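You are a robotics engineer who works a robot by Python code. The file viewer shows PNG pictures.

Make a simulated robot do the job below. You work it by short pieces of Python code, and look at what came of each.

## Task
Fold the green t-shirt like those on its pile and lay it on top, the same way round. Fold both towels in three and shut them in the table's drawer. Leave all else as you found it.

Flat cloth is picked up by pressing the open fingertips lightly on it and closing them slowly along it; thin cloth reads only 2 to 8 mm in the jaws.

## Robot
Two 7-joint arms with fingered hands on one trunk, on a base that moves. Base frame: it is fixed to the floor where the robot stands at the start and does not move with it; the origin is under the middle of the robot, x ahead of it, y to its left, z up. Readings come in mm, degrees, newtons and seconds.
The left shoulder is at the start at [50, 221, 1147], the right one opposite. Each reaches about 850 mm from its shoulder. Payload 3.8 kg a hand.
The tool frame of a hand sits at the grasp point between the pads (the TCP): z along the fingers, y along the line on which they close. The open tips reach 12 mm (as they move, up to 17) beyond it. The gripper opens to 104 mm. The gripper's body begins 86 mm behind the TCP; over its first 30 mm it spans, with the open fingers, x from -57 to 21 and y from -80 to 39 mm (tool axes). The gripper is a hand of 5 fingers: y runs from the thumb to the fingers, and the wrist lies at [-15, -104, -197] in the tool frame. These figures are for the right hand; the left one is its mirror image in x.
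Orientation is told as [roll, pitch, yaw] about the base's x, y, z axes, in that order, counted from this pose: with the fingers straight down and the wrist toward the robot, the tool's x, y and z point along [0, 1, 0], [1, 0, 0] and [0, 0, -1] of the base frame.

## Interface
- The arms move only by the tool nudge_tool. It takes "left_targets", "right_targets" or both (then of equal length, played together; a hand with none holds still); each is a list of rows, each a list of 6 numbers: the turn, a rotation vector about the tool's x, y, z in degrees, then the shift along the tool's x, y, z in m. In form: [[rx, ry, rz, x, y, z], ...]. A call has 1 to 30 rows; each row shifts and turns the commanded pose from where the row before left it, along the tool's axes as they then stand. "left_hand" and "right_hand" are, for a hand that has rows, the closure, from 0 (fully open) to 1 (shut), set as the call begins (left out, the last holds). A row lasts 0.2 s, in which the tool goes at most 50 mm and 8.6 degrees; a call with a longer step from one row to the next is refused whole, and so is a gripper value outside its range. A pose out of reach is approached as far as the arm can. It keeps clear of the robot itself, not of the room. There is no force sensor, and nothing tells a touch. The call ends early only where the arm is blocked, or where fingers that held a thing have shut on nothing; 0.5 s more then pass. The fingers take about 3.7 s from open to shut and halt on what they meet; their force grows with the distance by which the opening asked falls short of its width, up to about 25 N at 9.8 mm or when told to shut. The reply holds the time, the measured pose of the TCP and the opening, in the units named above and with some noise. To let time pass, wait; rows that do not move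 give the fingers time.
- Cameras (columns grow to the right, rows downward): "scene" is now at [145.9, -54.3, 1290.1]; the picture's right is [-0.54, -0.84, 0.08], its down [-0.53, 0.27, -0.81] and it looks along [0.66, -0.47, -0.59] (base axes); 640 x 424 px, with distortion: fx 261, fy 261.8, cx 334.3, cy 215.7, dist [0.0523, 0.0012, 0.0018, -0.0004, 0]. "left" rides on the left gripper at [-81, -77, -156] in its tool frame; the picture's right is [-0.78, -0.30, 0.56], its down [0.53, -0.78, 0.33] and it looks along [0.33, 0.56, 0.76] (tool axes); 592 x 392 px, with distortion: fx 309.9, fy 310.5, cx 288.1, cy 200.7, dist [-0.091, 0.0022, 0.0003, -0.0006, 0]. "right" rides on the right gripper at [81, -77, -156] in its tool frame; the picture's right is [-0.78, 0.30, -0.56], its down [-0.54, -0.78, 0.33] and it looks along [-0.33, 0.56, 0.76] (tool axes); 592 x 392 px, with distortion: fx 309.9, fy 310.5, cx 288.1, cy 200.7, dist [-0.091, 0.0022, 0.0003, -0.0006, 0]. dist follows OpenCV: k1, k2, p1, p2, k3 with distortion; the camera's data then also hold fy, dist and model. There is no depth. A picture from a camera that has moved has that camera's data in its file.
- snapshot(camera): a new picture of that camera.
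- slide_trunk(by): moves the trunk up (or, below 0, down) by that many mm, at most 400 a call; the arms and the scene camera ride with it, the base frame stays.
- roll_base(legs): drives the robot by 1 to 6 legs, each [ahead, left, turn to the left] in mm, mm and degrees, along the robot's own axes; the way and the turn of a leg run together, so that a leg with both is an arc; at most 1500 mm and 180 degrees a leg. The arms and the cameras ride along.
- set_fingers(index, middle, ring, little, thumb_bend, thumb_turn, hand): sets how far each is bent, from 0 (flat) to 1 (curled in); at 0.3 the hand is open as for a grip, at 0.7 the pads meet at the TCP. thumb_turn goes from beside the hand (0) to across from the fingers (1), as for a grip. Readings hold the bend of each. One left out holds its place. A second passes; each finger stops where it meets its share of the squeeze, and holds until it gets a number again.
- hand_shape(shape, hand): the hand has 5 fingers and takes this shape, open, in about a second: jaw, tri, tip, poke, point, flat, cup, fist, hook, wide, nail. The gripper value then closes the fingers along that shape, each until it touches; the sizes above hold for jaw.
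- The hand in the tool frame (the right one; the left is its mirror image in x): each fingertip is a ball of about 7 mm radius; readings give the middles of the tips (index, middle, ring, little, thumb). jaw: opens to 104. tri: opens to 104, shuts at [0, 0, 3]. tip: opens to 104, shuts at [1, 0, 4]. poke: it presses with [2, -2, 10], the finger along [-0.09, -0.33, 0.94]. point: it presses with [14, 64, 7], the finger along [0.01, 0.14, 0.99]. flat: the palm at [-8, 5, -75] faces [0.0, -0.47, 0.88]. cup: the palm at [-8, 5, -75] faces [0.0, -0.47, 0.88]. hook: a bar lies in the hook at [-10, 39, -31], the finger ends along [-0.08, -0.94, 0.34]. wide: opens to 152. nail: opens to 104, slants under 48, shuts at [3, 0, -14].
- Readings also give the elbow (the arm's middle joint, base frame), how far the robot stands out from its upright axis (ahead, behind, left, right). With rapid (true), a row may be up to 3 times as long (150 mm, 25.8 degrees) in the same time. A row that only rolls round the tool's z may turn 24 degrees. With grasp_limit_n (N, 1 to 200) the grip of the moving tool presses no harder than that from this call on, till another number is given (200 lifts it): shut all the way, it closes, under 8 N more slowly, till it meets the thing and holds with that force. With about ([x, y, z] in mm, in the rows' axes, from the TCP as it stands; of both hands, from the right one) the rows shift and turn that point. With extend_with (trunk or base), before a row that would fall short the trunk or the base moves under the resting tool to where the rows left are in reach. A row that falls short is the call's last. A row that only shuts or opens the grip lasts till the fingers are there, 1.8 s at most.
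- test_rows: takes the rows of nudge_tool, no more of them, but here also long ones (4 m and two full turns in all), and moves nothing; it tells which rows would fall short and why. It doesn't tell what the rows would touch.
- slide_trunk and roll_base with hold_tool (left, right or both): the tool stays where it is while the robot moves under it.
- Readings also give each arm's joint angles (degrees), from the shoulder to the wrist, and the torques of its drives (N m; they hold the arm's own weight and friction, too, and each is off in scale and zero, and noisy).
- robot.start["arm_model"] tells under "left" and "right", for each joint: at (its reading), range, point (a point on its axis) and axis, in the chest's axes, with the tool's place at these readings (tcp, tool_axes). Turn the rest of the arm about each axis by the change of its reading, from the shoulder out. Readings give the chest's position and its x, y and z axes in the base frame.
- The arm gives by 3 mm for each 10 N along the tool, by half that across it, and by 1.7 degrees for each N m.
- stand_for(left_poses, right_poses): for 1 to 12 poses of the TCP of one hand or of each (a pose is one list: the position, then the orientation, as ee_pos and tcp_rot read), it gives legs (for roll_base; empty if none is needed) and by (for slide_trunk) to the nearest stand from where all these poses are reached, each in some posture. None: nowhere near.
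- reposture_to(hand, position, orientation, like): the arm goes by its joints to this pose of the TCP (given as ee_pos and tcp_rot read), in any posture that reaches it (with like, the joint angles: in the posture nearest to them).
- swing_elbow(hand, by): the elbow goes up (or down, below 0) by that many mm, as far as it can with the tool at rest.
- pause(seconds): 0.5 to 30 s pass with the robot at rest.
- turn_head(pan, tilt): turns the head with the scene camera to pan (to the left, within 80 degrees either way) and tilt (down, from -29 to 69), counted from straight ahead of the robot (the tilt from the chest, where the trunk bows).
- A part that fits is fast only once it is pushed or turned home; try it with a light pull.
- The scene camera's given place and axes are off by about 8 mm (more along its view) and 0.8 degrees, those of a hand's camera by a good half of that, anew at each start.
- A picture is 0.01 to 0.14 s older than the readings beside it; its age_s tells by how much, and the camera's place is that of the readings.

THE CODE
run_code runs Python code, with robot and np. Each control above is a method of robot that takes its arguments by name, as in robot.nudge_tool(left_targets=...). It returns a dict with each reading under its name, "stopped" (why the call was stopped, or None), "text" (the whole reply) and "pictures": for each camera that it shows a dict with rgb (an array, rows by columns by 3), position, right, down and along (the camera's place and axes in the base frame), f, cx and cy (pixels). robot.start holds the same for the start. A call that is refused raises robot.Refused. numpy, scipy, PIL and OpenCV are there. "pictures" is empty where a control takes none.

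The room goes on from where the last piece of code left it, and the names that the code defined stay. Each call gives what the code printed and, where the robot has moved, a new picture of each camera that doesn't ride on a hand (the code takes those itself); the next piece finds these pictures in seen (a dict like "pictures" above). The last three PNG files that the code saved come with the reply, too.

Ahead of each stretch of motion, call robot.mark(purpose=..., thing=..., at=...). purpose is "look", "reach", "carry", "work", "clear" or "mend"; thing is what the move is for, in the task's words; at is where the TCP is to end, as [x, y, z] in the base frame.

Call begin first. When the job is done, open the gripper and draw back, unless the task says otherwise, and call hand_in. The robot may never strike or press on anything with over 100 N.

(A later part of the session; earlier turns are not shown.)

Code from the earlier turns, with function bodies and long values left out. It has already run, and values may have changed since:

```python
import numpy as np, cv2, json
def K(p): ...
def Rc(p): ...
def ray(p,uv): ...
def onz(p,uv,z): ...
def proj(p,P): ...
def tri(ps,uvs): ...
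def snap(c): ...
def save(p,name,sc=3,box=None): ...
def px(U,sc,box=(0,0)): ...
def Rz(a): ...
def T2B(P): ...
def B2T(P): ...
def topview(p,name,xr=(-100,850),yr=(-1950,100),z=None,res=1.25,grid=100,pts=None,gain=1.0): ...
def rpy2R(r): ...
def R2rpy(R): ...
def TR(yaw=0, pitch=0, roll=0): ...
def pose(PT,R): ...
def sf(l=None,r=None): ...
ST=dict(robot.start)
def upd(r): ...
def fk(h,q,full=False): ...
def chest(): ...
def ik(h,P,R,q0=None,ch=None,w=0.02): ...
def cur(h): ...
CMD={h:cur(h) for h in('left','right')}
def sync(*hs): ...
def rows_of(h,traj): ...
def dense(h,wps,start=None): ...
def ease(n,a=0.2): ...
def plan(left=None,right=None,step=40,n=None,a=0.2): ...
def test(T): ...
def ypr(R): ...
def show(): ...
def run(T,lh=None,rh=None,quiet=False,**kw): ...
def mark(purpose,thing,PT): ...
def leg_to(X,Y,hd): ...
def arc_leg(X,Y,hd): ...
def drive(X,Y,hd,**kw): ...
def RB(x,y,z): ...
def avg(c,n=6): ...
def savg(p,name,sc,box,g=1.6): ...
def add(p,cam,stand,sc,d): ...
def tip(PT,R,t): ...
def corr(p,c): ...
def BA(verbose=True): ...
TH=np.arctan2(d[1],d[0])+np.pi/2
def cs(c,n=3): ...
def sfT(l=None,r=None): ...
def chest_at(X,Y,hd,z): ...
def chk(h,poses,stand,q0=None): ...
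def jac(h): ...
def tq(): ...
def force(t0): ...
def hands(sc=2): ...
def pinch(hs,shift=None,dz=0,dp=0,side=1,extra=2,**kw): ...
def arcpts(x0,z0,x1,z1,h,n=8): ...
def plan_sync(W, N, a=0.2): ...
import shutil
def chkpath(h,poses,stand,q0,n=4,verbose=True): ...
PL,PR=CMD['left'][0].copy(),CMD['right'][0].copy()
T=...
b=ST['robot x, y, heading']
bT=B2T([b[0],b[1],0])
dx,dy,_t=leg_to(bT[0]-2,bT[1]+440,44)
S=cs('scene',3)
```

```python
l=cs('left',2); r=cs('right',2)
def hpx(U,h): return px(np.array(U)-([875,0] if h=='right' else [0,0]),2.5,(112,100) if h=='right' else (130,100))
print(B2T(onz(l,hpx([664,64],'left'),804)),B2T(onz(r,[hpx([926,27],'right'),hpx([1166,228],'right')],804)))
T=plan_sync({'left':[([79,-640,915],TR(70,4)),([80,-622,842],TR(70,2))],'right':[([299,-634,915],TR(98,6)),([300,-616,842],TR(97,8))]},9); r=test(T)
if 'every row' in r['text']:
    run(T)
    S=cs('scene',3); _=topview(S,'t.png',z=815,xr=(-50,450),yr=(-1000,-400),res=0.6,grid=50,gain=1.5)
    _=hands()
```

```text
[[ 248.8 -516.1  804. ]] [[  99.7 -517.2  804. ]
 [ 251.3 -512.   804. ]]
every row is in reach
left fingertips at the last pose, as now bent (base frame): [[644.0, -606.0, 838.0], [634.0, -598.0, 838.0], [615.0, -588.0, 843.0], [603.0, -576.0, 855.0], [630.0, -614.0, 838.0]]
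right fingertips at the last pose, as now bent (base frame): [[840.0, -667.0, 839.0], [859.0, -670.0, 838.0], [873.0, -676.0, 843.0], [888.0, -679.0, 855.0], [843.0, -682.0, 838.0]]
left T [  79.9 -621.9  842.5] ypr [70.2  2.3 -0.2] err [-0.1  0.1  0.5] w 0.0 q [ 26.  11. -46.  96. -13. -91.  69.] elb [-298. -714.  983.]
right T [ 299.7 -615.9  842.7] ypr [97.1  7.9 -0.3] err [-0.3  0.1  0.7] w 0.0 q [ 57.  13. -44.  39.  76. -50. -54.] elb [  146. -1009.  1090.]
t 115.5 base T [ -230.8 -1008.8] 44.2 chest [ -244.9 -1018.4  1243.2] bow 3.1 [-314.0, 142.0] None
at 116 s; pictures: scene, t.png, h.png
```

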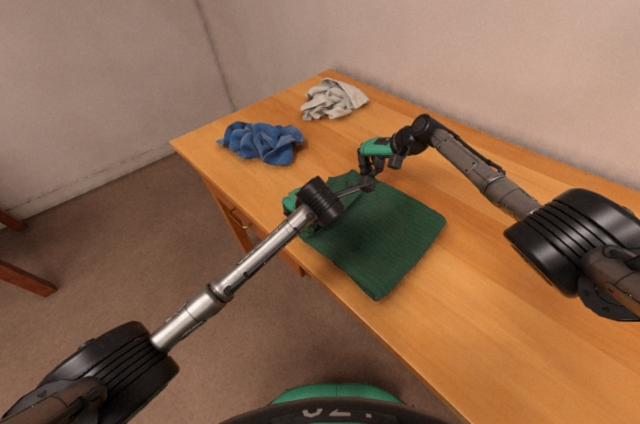

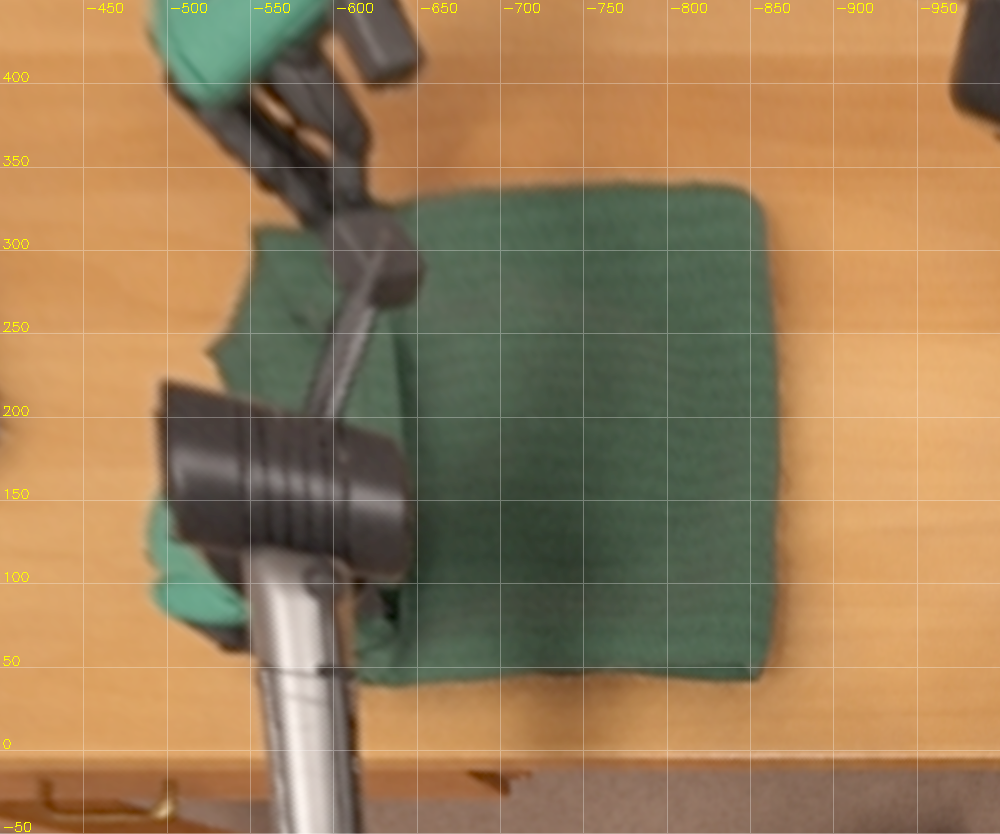

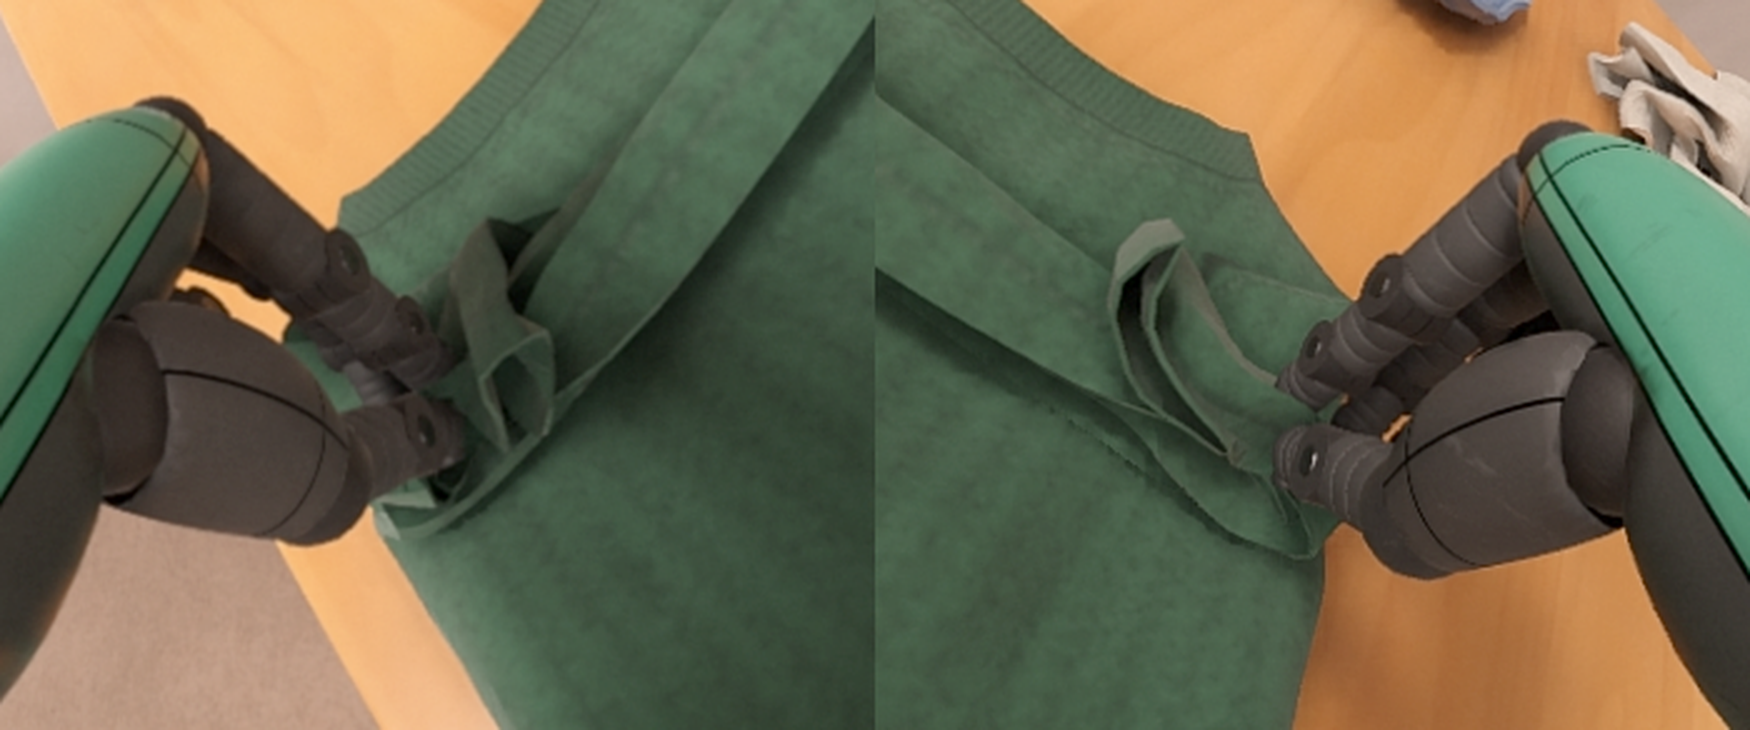

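```python
l=cs('left',3); r=cs('right',3)
for z in (815,825,835):
    print(z,'L',B2T(onz(l,[hpx([700,262],'left'),hpx([660,75],'left')],z))[:,:2].ravel(),'R',B2T(onz(r,[hpx([950,312],'right'),hpx([950,160],'right')],z))[:,:2].ravel())
savg(S,'a.png',10,(300,140,420,240),1.8)
_=topview(r,'r.png',z=825,xr=(100,360),yr=(-720,-480),res=0.3,grid=20,gain=1.3)
_=topview(S,'t.png',z=825,xr=(100,360),yr=(-720,-480),res=0.3,grid=20,gain=1.8)
```

```text
815 L [ 151.4 -645.6  187.4 -600.7] R [ 216.9 -638.3  192.3 -606. ]
825 L [ 150.  -650.1  184.  -607.8] R [ 217.5 -643.2  194.4 -612.7]
835 L [ 148.7 -654.7  180.7 -614.8] R [ 218.1 -648.   196.4 -619.4]
at 120 s; pictures: a.png, r.png, t.png
```

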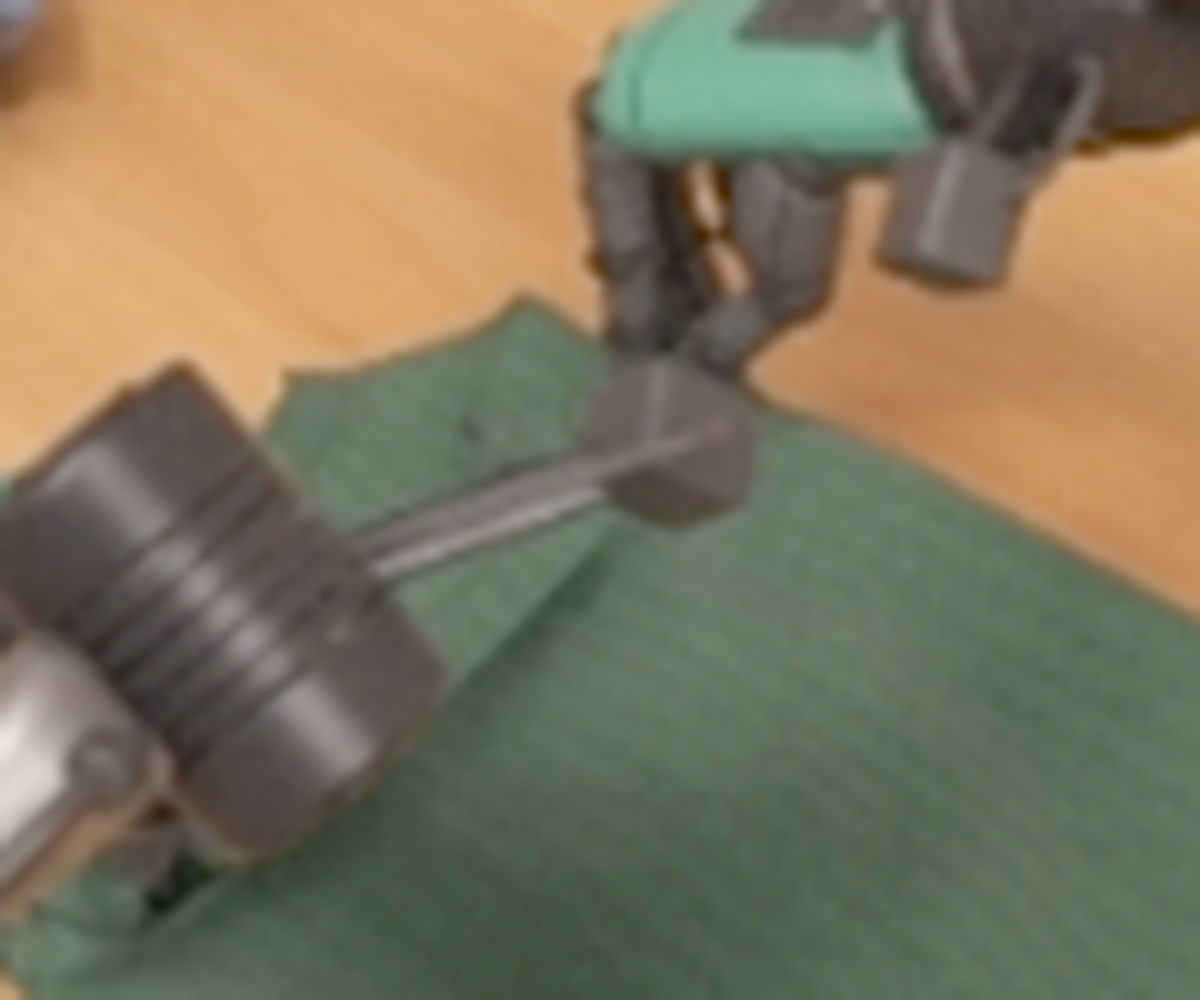

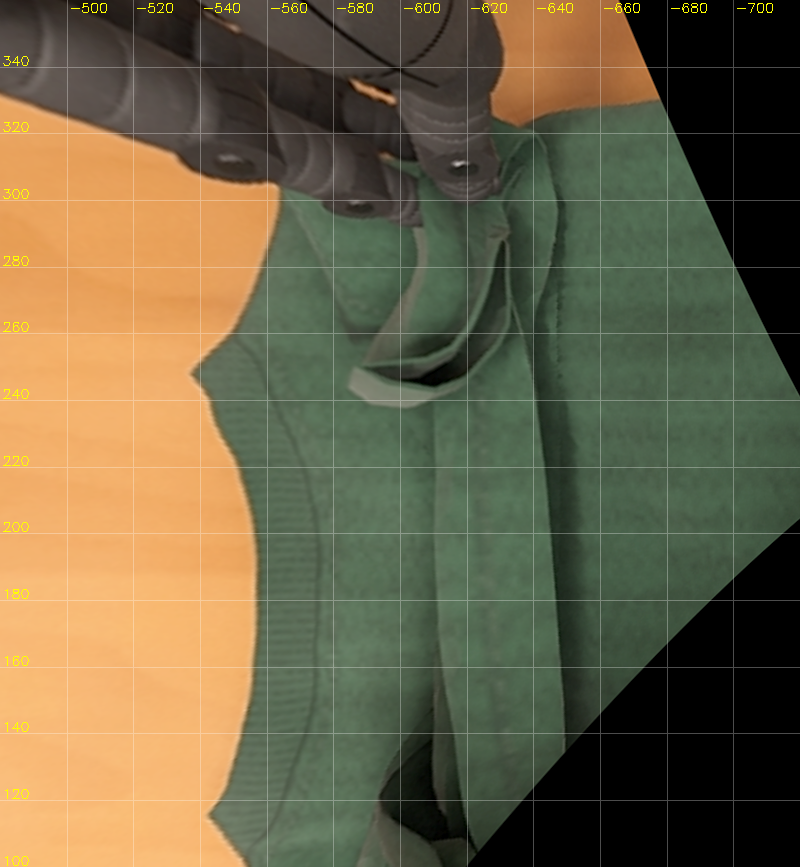

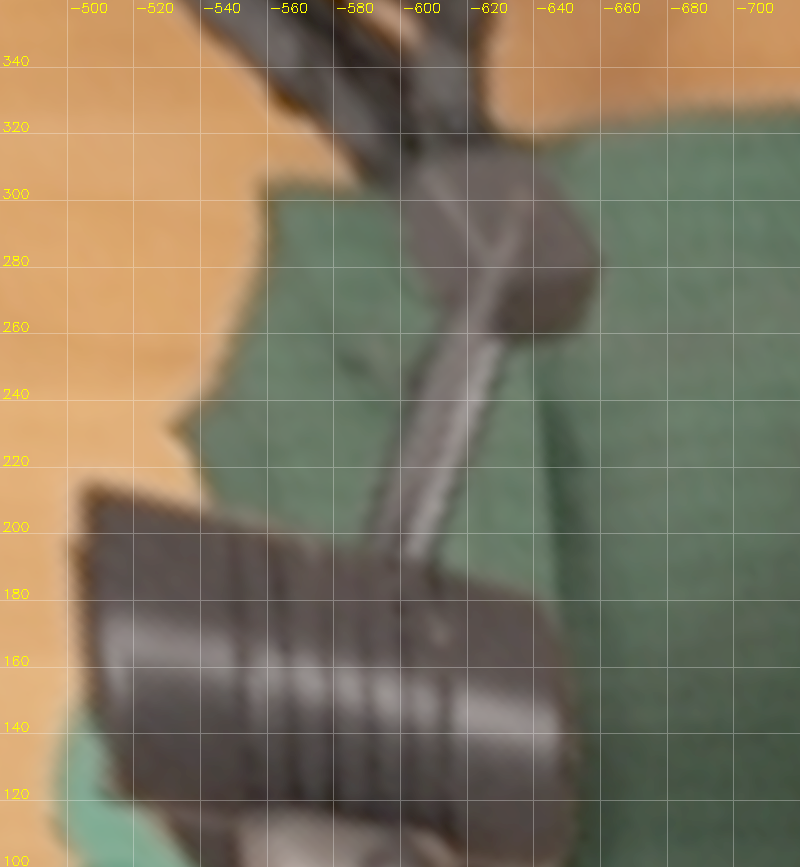

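```python
sync()
mark('clear','the green t-shirt',[297,-560,900])
def thumbpose(Q,R,w=40): # TCP pose that puts the thumb tip's middle at Q
    return (np.array(Q,float)-Rz(-TH)@R@np.array([0,-(w/2+7.5),3.]),R)
W={'left':[thumbpose([76,-633,834],TR(72,6))],'right':[thumbpose([301,-627,834],TR(95,16))]}
T=plan_sync(W,7,a=0); r=test(T)
run(T,lh=0.62,rh=0.62)
_=hands(); shutil.copy('h.png','h0.png')
W={'left':[thumbpose([77,-620,830],TR(74,10)),thumbpose([79,-572,829],TR(76,16)),thumbpose([79,-568,885],TR(76,16))],
   'right':[thumbpose([300,-614,830],TR(93,20)),thumbpose([297,-568,829],TR(90,30)),thumbpose([297,-566,885],TR(90,30))]}
T=plan_sync(W,13,a=0.1); r=test(T)
```

```text
every row is in reach
left fingertips at the last pose, as now bent (base frame): [[653.0, -593.0, 835.0], [643.0, -585.0, 835.0], [623.0, -576.0, 840.0], [611.0, -566.0, 852.0], [640.0, -602.0, 835.0]]
right fingertips at the last pose, as now bent (base frame): [[845.0, -652.0, 841.0], [863.0, -656.0, 840.0], [877.0, -663.0, 845.0], [891.0, -668.0, 857.0], [847.0, -667.0, 838.0]]
left T [  84.7 -608.1  840.1] ypr [71.8  5.7  0.1] err [ 0.3 -0.8  0.2] w 39.5 q [ 27.  11. -47.  93. -16. -89.  71.] elb [-295. -713.  984.]
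right T [ 299.  -602.3  843.9] ypr [95.  16.1  0.1] err [ 0.3 -0.8 -0.6] w 41.4 q [ 54.  13. -39.  40.  81. -44. -59.] elb [  140. -1017.  1075.]
t 121.7 base T [ -230.8 -1008.8] 44.2 chest [ -244.8 -1018.5  1243.2] bow 3.1 [-314.0, 142.0] None
every row is in reach
left fingertips at the last pose, as now bent (base frame): [[687.0, -513.0, 899.0], [672.0, -503.0, 899.0], [658.0, -495.0, 903.0], [644.0, -488.0, 916.0], [652.0, -554.0, 885.0]]
right fingertips at the last pose, as now bent (base frame): [[870.0, -575.0, 912.0], [886.0, -581.0, 913.0], [901.0, -588.0, 915.0], [914.0, -597.0, 927.0], [860.0, -623.0, 885.0]]
at 122 s; pictures: scene, h.png, h0.png
```

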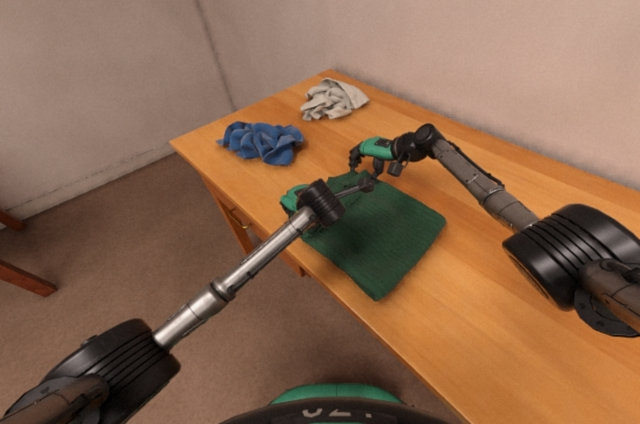

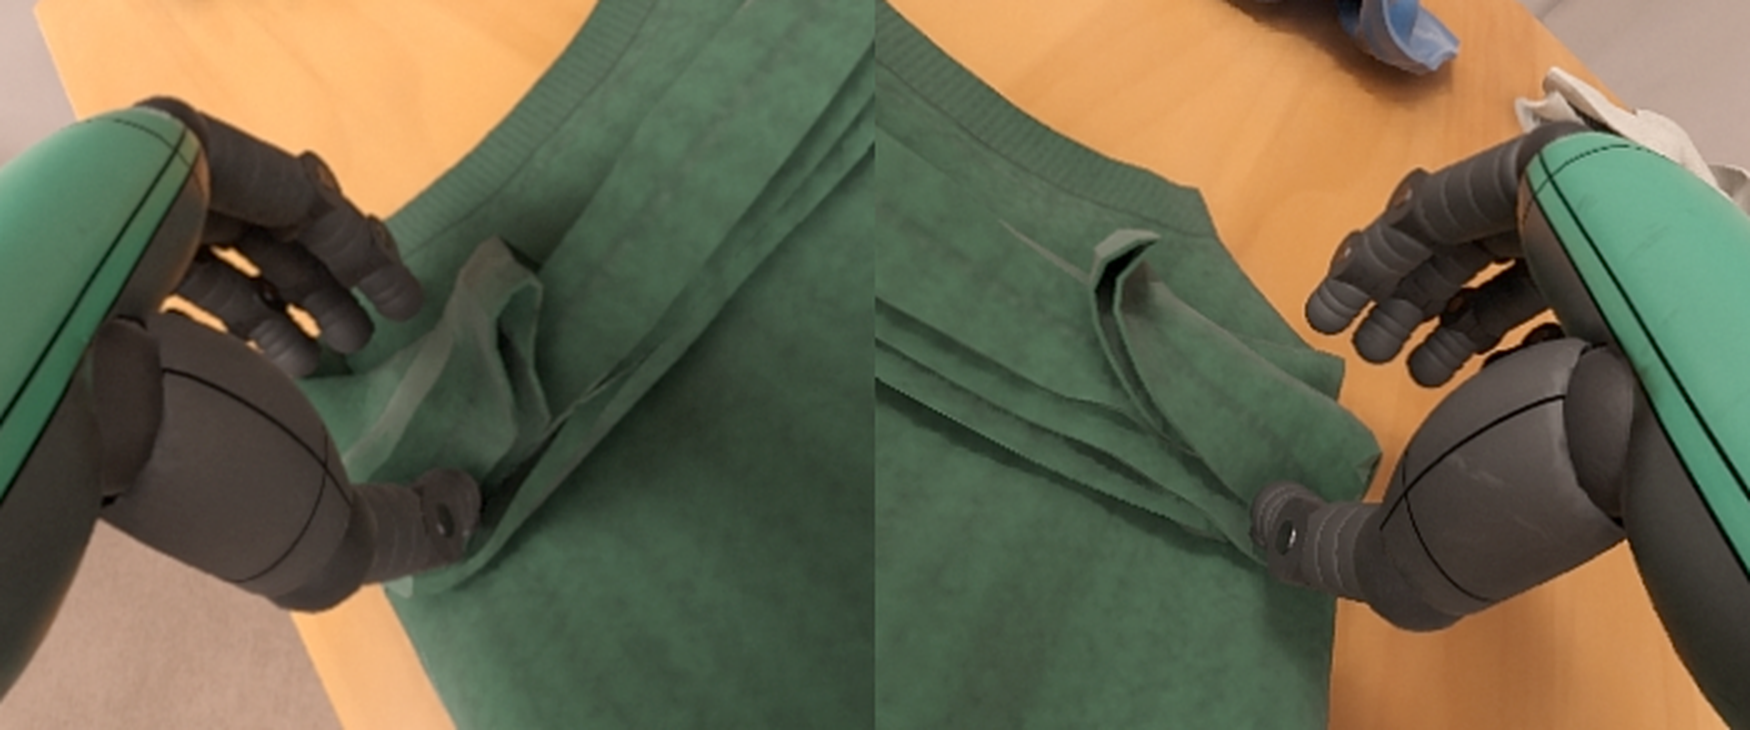

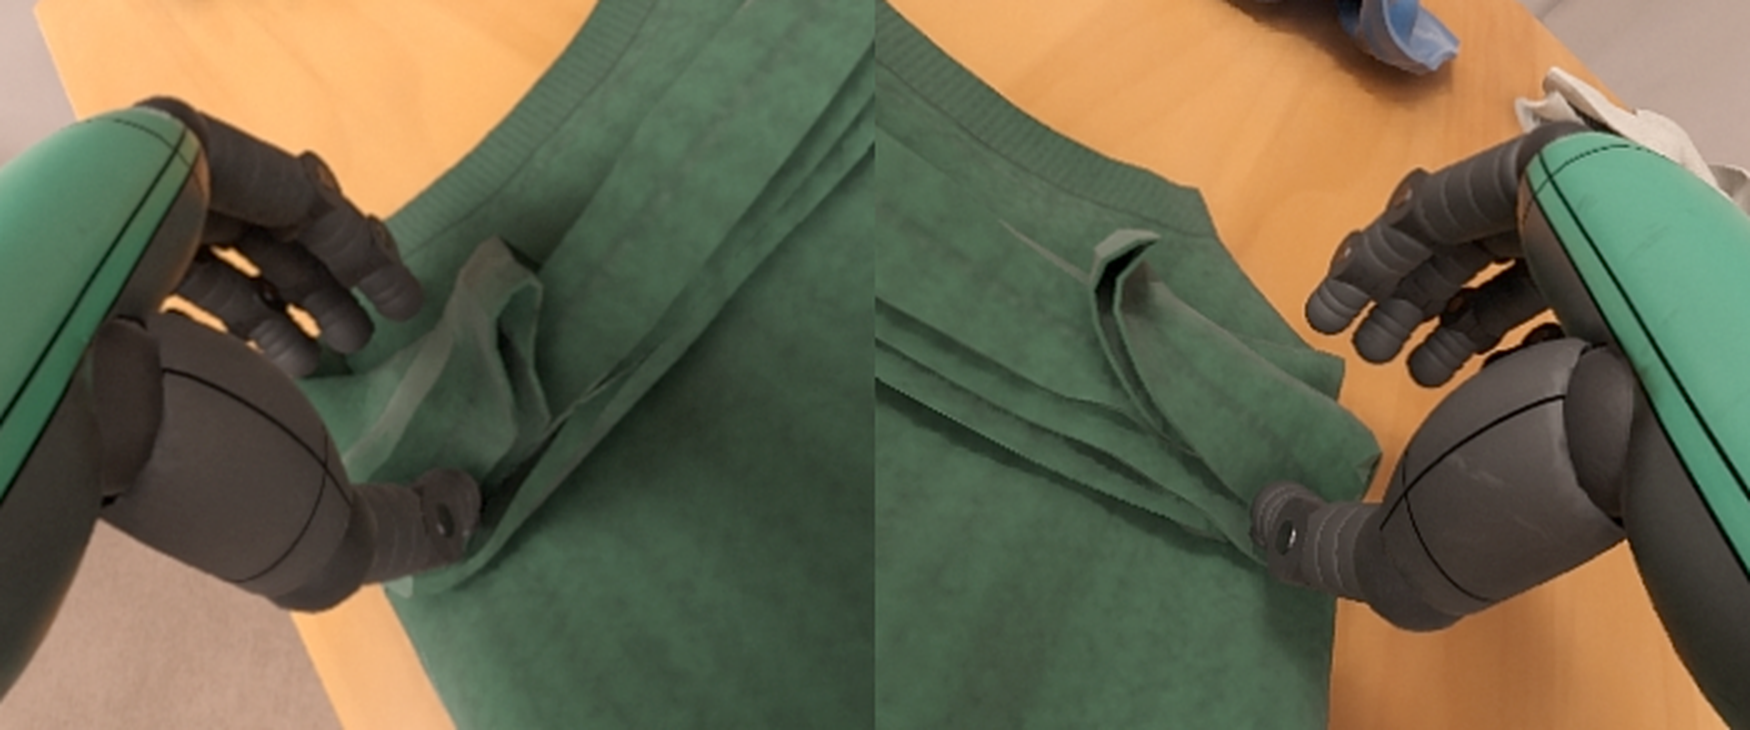

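```python
run(T)
S=cs('scene',3); _=topview(S,'t.png',z=815,xr=(-50,450),yr=(-1000,-400),res=0.6,grid=50,gain=1.5)
l=cs('left',3); savg(l,'l.png',2,None,1.2); r=cs('right',3); savg(r,'r.png',2,None,1.2)
```

```text
left T [  85.4 -543.9  894.5] ypr [75.8 15.5  0.1] err [ 0.2 -0.7 -1. ] w 39.5 q [ 31.  13. -45.  94. -22. -90.  71.] elb [-290. -691.  996.]
right T [ 297.2 -544.3  901.3] ypr [89.8 30.   0.3] err [ 0.2 -0.6 -0. ] w 38.4 q [ 54.   9. -35.  41.  89. -35. -64.] elb [  131. -1003.  1076.]
t 124.8 base T [ -230.8 -1008.8] 44.2 chest [ -244.7 -1018.4  1242.8] bow 3.2 [-314.0, 142.0] None
at 125 s; pictures: scene, t.png, l.png, r.png
```

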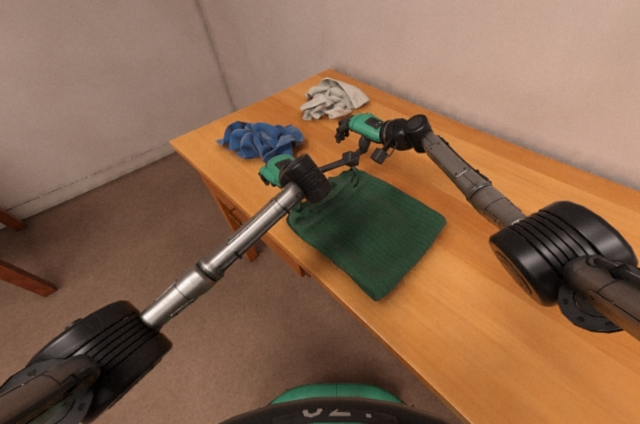

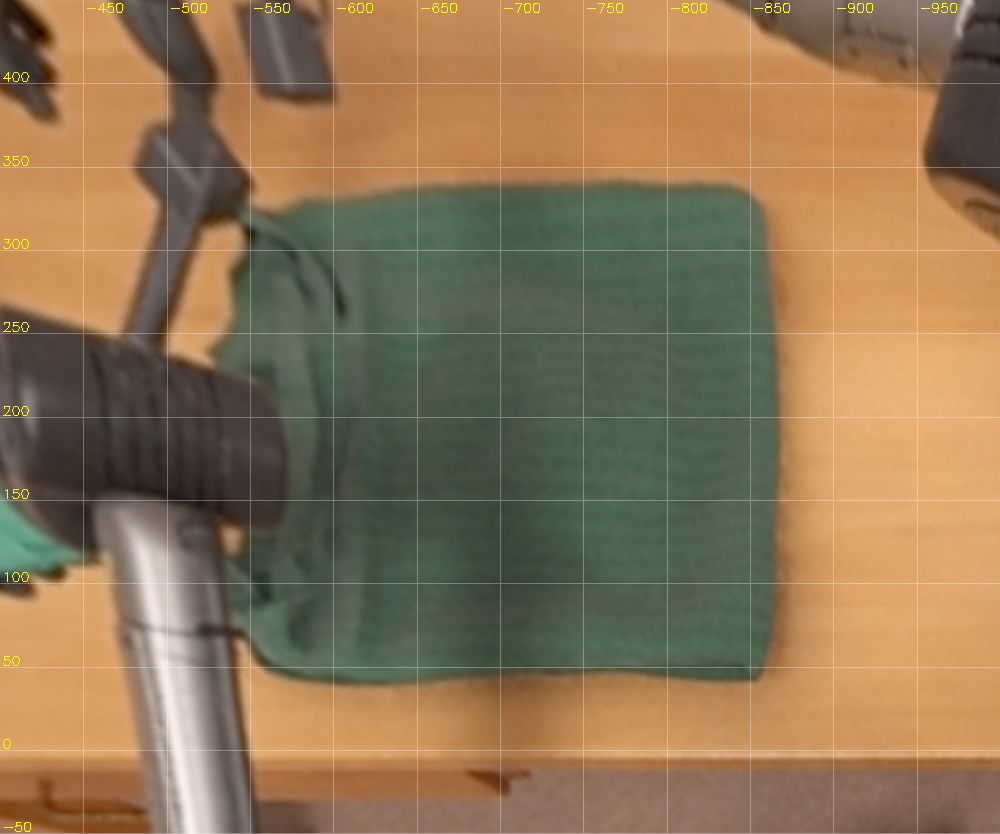

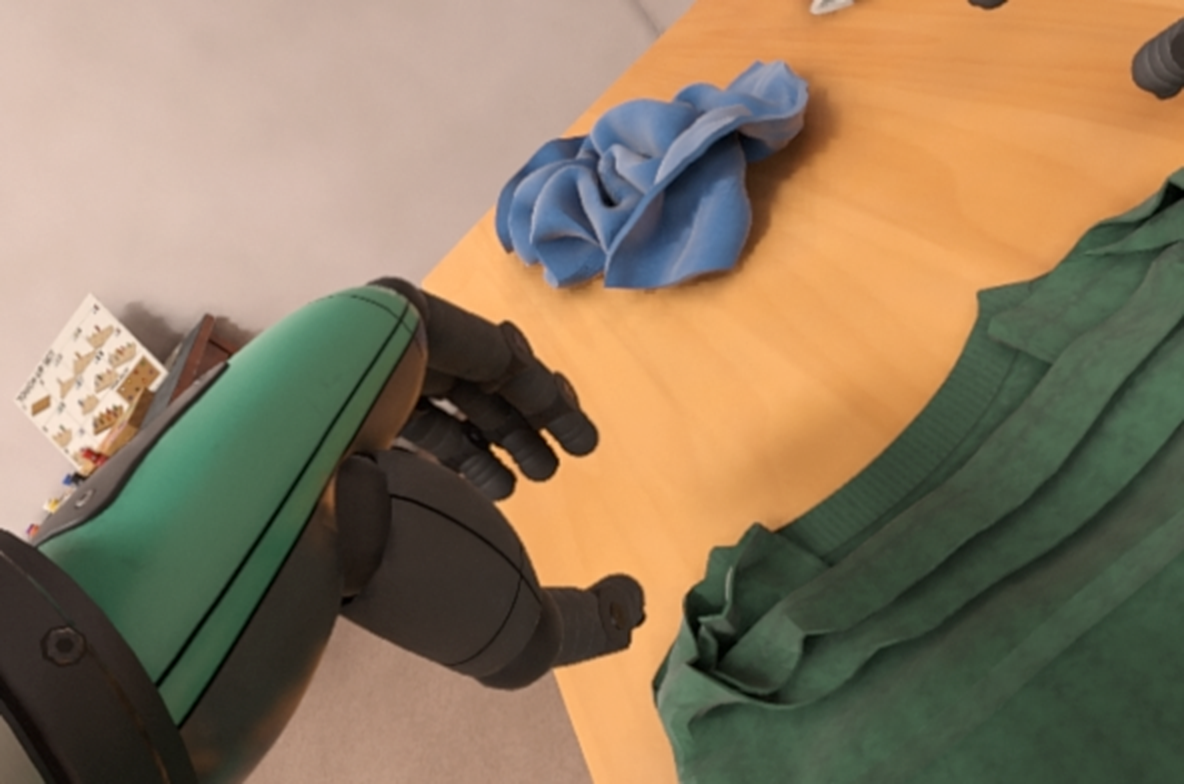

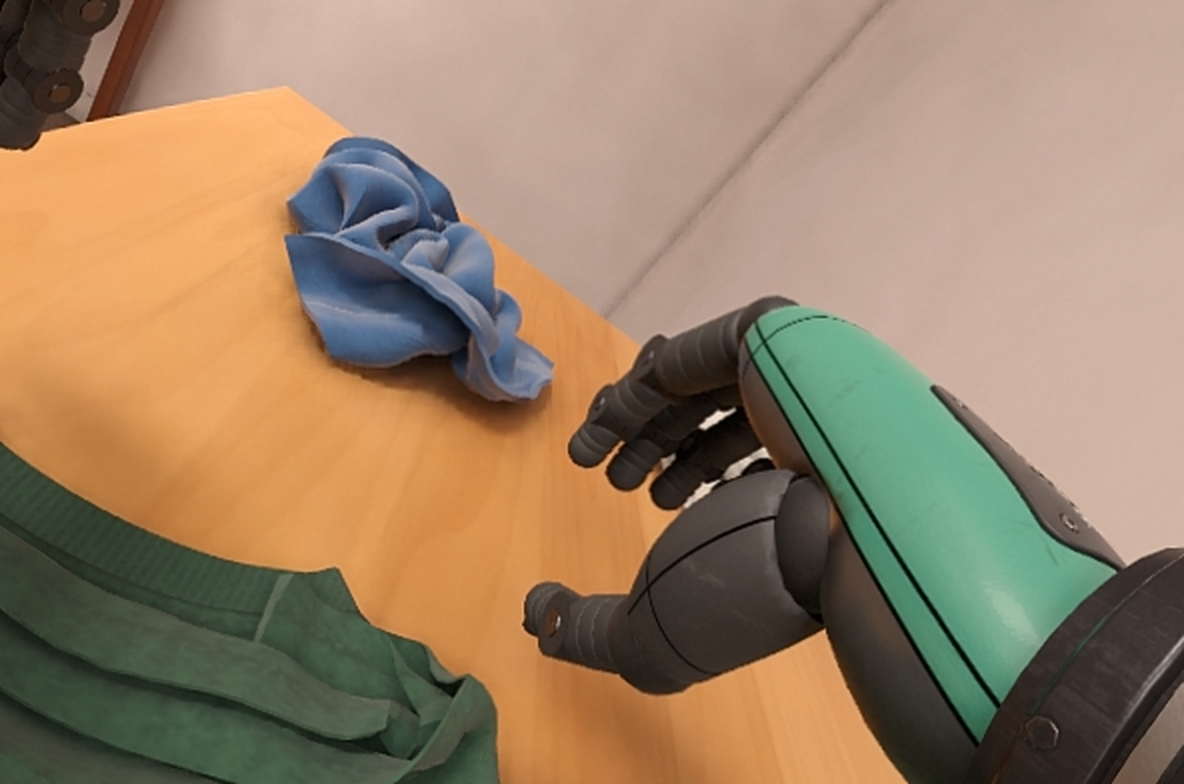

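```python
TW=dict(l1=l,r1=r,S1=S)
sync()
mark('reach','the green t-shirt',[302,-848,818])
T=plan(left=[([82,-680,895],TR(76,10))],right=[([302,-680,895],TR(100,10))],step=35); run(T,lh=0.5,rh=0.5,quiet=True)
b=ST['robot x, y, heading']; bT=B2T([b[0],b[1],0])
dx,dy,_t=leg_to(bT[0],bT[1]-185,44)
upd(robot.roll_base(legs=[[float(dx),float(dy),0.]])); sync(); show()
l=cs('left',3); r=cs('right',3)
_=topview(l,'l.png',z=815,xr=(20,260),yr=(-940,-690),res=0.3,grid=20,gain=1.3)
_=topview(r,'r.png',z=815,xr=(130,370),yr=(-940,-690),res=0.3,grid=20,gain=1.3)
S=cs('scene',3); savg(S,'a.png',6,(270,130,470,290),1.6)
```

```text
left T [  80.5 -862.4  894. ] ypr [76.1 10.1 -0.1] err [0. 0. 0.] w 50.5 q [  26.    4.  -53.  102.  -27. -104.   74.] elb [-276. -927.  978.]
right T [ 300.9 -862.5  894.7] ypr [100.2  10.1   0.2] err [0. 0. 0.] w 50.9 q [ 51.  31. -44.  66.  82. -55. -46.] elb [  177. -1283.  1081.]
t 127.9 base T [ -234.4 -1192.6] 43.9 chest [ -245.8 -1200.7  1242.8] bow 3.2 [-314.0, 142.0] None
at 128 s; pictures: scene, l.png, r.png, a.png
```

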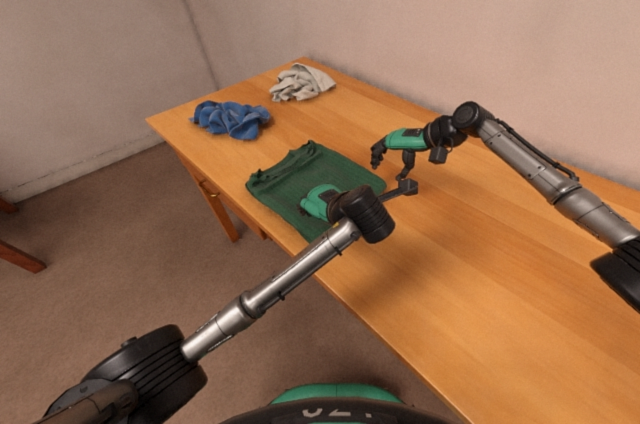

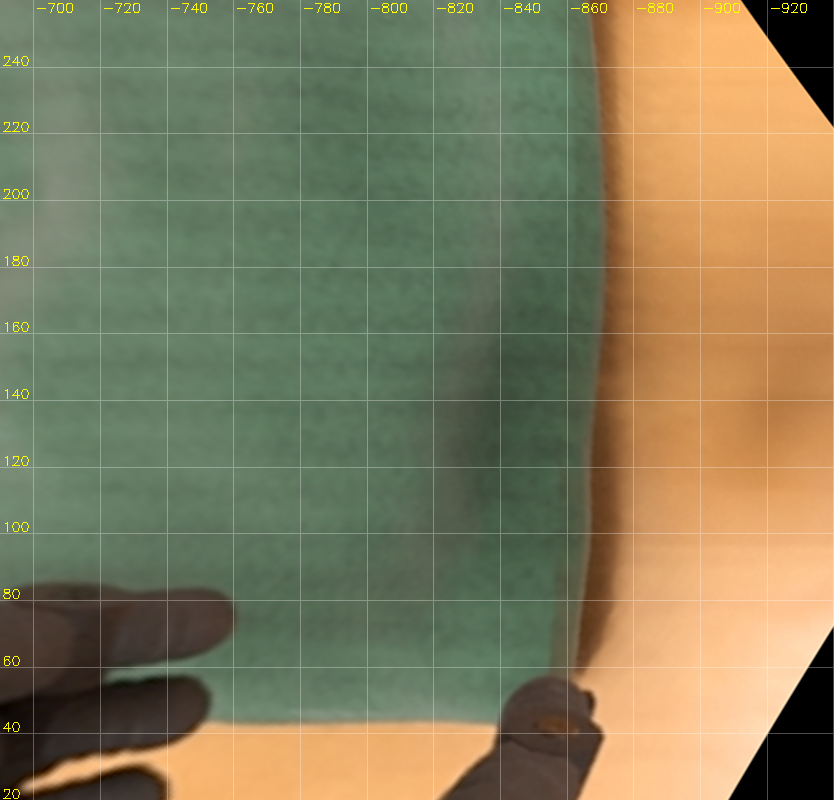

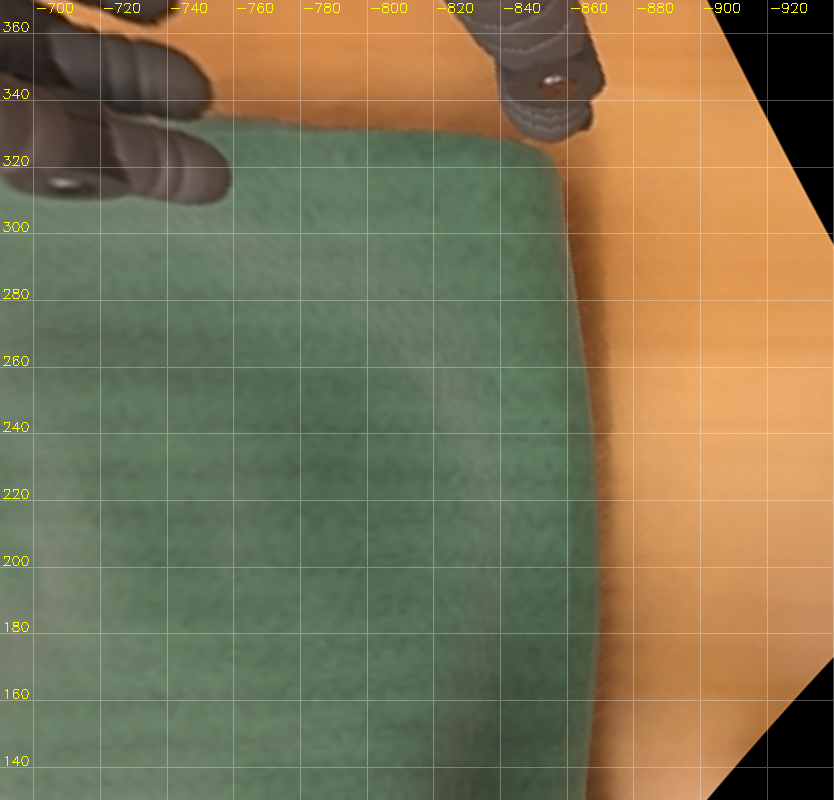

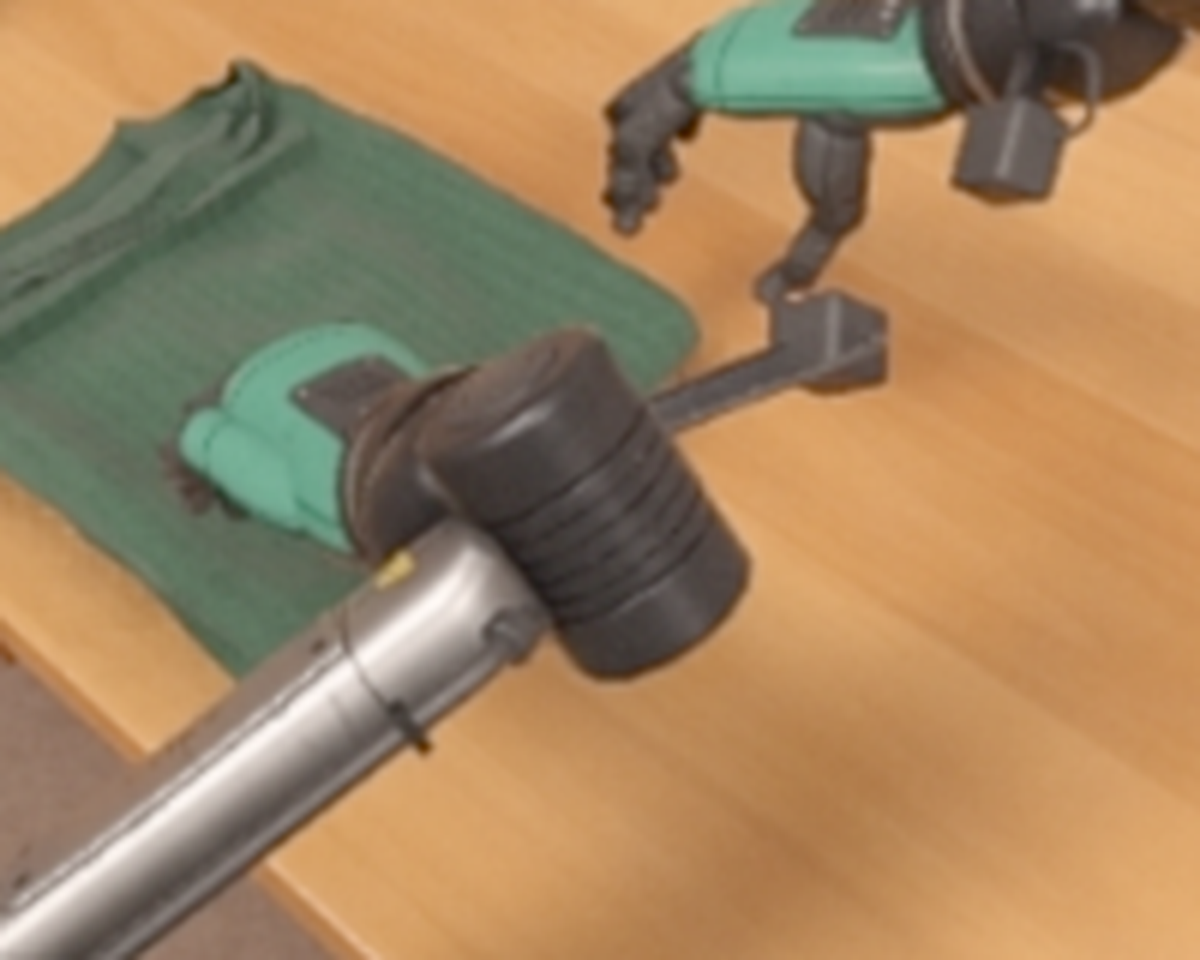

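```python
def fingerpose(Q,R,w): return (np.array(Q,float)-Rz(-TH)@R@np.array([0,(w/2+7.5),4.]),R)
FL_=np.array([88,-815,814.]);FR_=np.array([294,-810,815.])
a=fingerpose(FL_,TR(78,7),51); b=fingerpose(FR_,TR(99,7),51); print(a[0],b[0])
T=plan(left=[(a[0]+[0,0,35],a[1]),a],right=[(b[0]+[0,0,35],b[1]),b],step=16,a=0.4); run(T)
_=hands()
```

```text
[  81.1 -847.5  813.9] [ 299.2 -842.8  814.9]
left T [  80.5 -849.6  816.1] ypr [78.2  7.2  0. ] err [-0.6 -2.1  2.2] w 50.5 q [ 23.   4. -51.  90. -26. -94.  80.] elb [-287. -937.  972.]
right T [ 298.6 -844.8  817.7] ypr [99.   7.4  0.1] err [-0.6 -1.9  2.8] w 51.7 q [ 52.  20. -46.  47.  80. -50. -55.] elb [  154. -1235.  1071.]
t 129.8 base T [ -234.5 -1193.1] 43.9 chest [ -246.5 -1204.2  1242.9] bow 3.1 [-314.0, 142.0] None
at 130 s; pictures: scene, h.png
```

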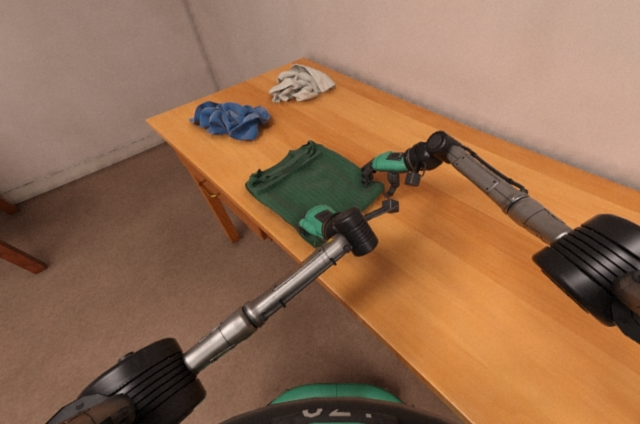

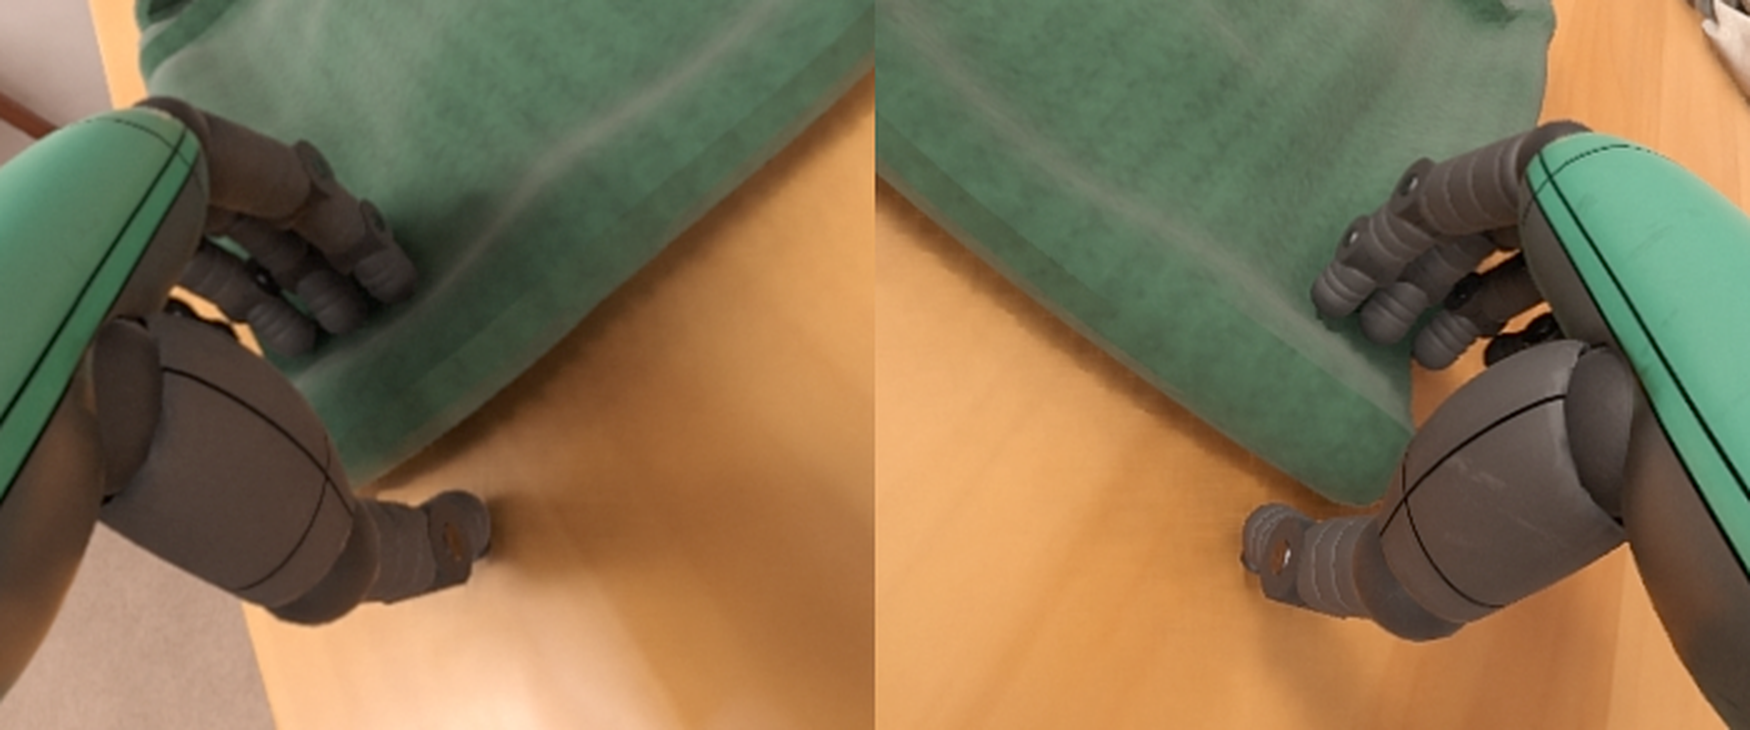

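```python
mark('carry','the green t-shirt',[296,-800,900])
n=9
def cl(Q,yaw): return [fingerpose(Q+[0,0,0.8],TR(yaw,7+8*min(1,(i+1)/n)),51-46*min(1,(i+1)/n)) for i in range(n+3)]
run({'left':cl(FL_,78),'right':cl(FR_,99)},lh=1,rh=1)
print(ST['left_fingertips'],ST['right_fingertips'])
_=hands(); shutil.copy('h.png','h0.png')
PL,PR=CMD['left'][0].copy(),CMD['right'][0].copy()
T=plan(left=[(PL+[0,0,16],TR(78,15)),(PL+[-1,5,75],TR(78,15))],right=[(PR+[0,0,16],TR(99,15)),(PR+[1,5,75],TR(99,15))],step=15); run(T)
_=hands()
S=cs('scene',3); savg(S,'a.png',6,(240,110,440,270),1.6)
```

```text
left T [  85.7 -827.2  819.6] ypr [78.1 15.3  0.1] err [-0.1 -1.7  3.5] w 0.0 q [ 25.   6. -54.  88. -31. -92.  84.] elb [-286. -926.  975.]
right T [ 295.1 -822.   821.5] ypr [99.2 15.3 -0.1] err [-0.5 -1.4  4.4] w 0.0 q [ 50.  17. -41.  44.  86. -47. -65.] elb [  144. -1227.  1063.]
t 132.7 base T [ -234.5 -1193. ] 43.9 chest [ -246.9 -1204.4  1242.4] bow 3.1 [-314.0, 142.0] None
[[-5.6, 6.7, 4.8], [9.4, 5.9, 4.0], [27.6, 1.2, 1.0], [42.2, 2.5, -12.2], [-4.2, -11.7, 4.1]] [[5.8, 3.8, 5.1], [-12.3, 3.3, 4.7], [-28.7, 1.7, 2.1], [-42.6, 1.9, -11.5], [-0.9, -15.2, 3.3]]
left T [  84.9 -822.7  891.8] ypr [78.1 15.   0.2] err [ 0.1 -2.2  0.7] w 0.0 q [  27.    6.  -51.   98.  -30. -100.   75.] elb [-278. -917.  981.]
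right T [ 296.7 -818.3  892.6] ypr [99.  15.   0.1] err [ 0.1 -2.7  0.5] w 0.0 q [ 53.  23. -44.  57.  83. -50. -50.] elb [  166. -1247.  1079.]
t 134.9 base T [ -234.5 -1193.1] 43.9 chest [ -245.6 -1203.1  1242.9] bow 3.2 [-314.0, 142.0] None
at 136 s; pictures: scene, h0.png, h.png, a.png
```

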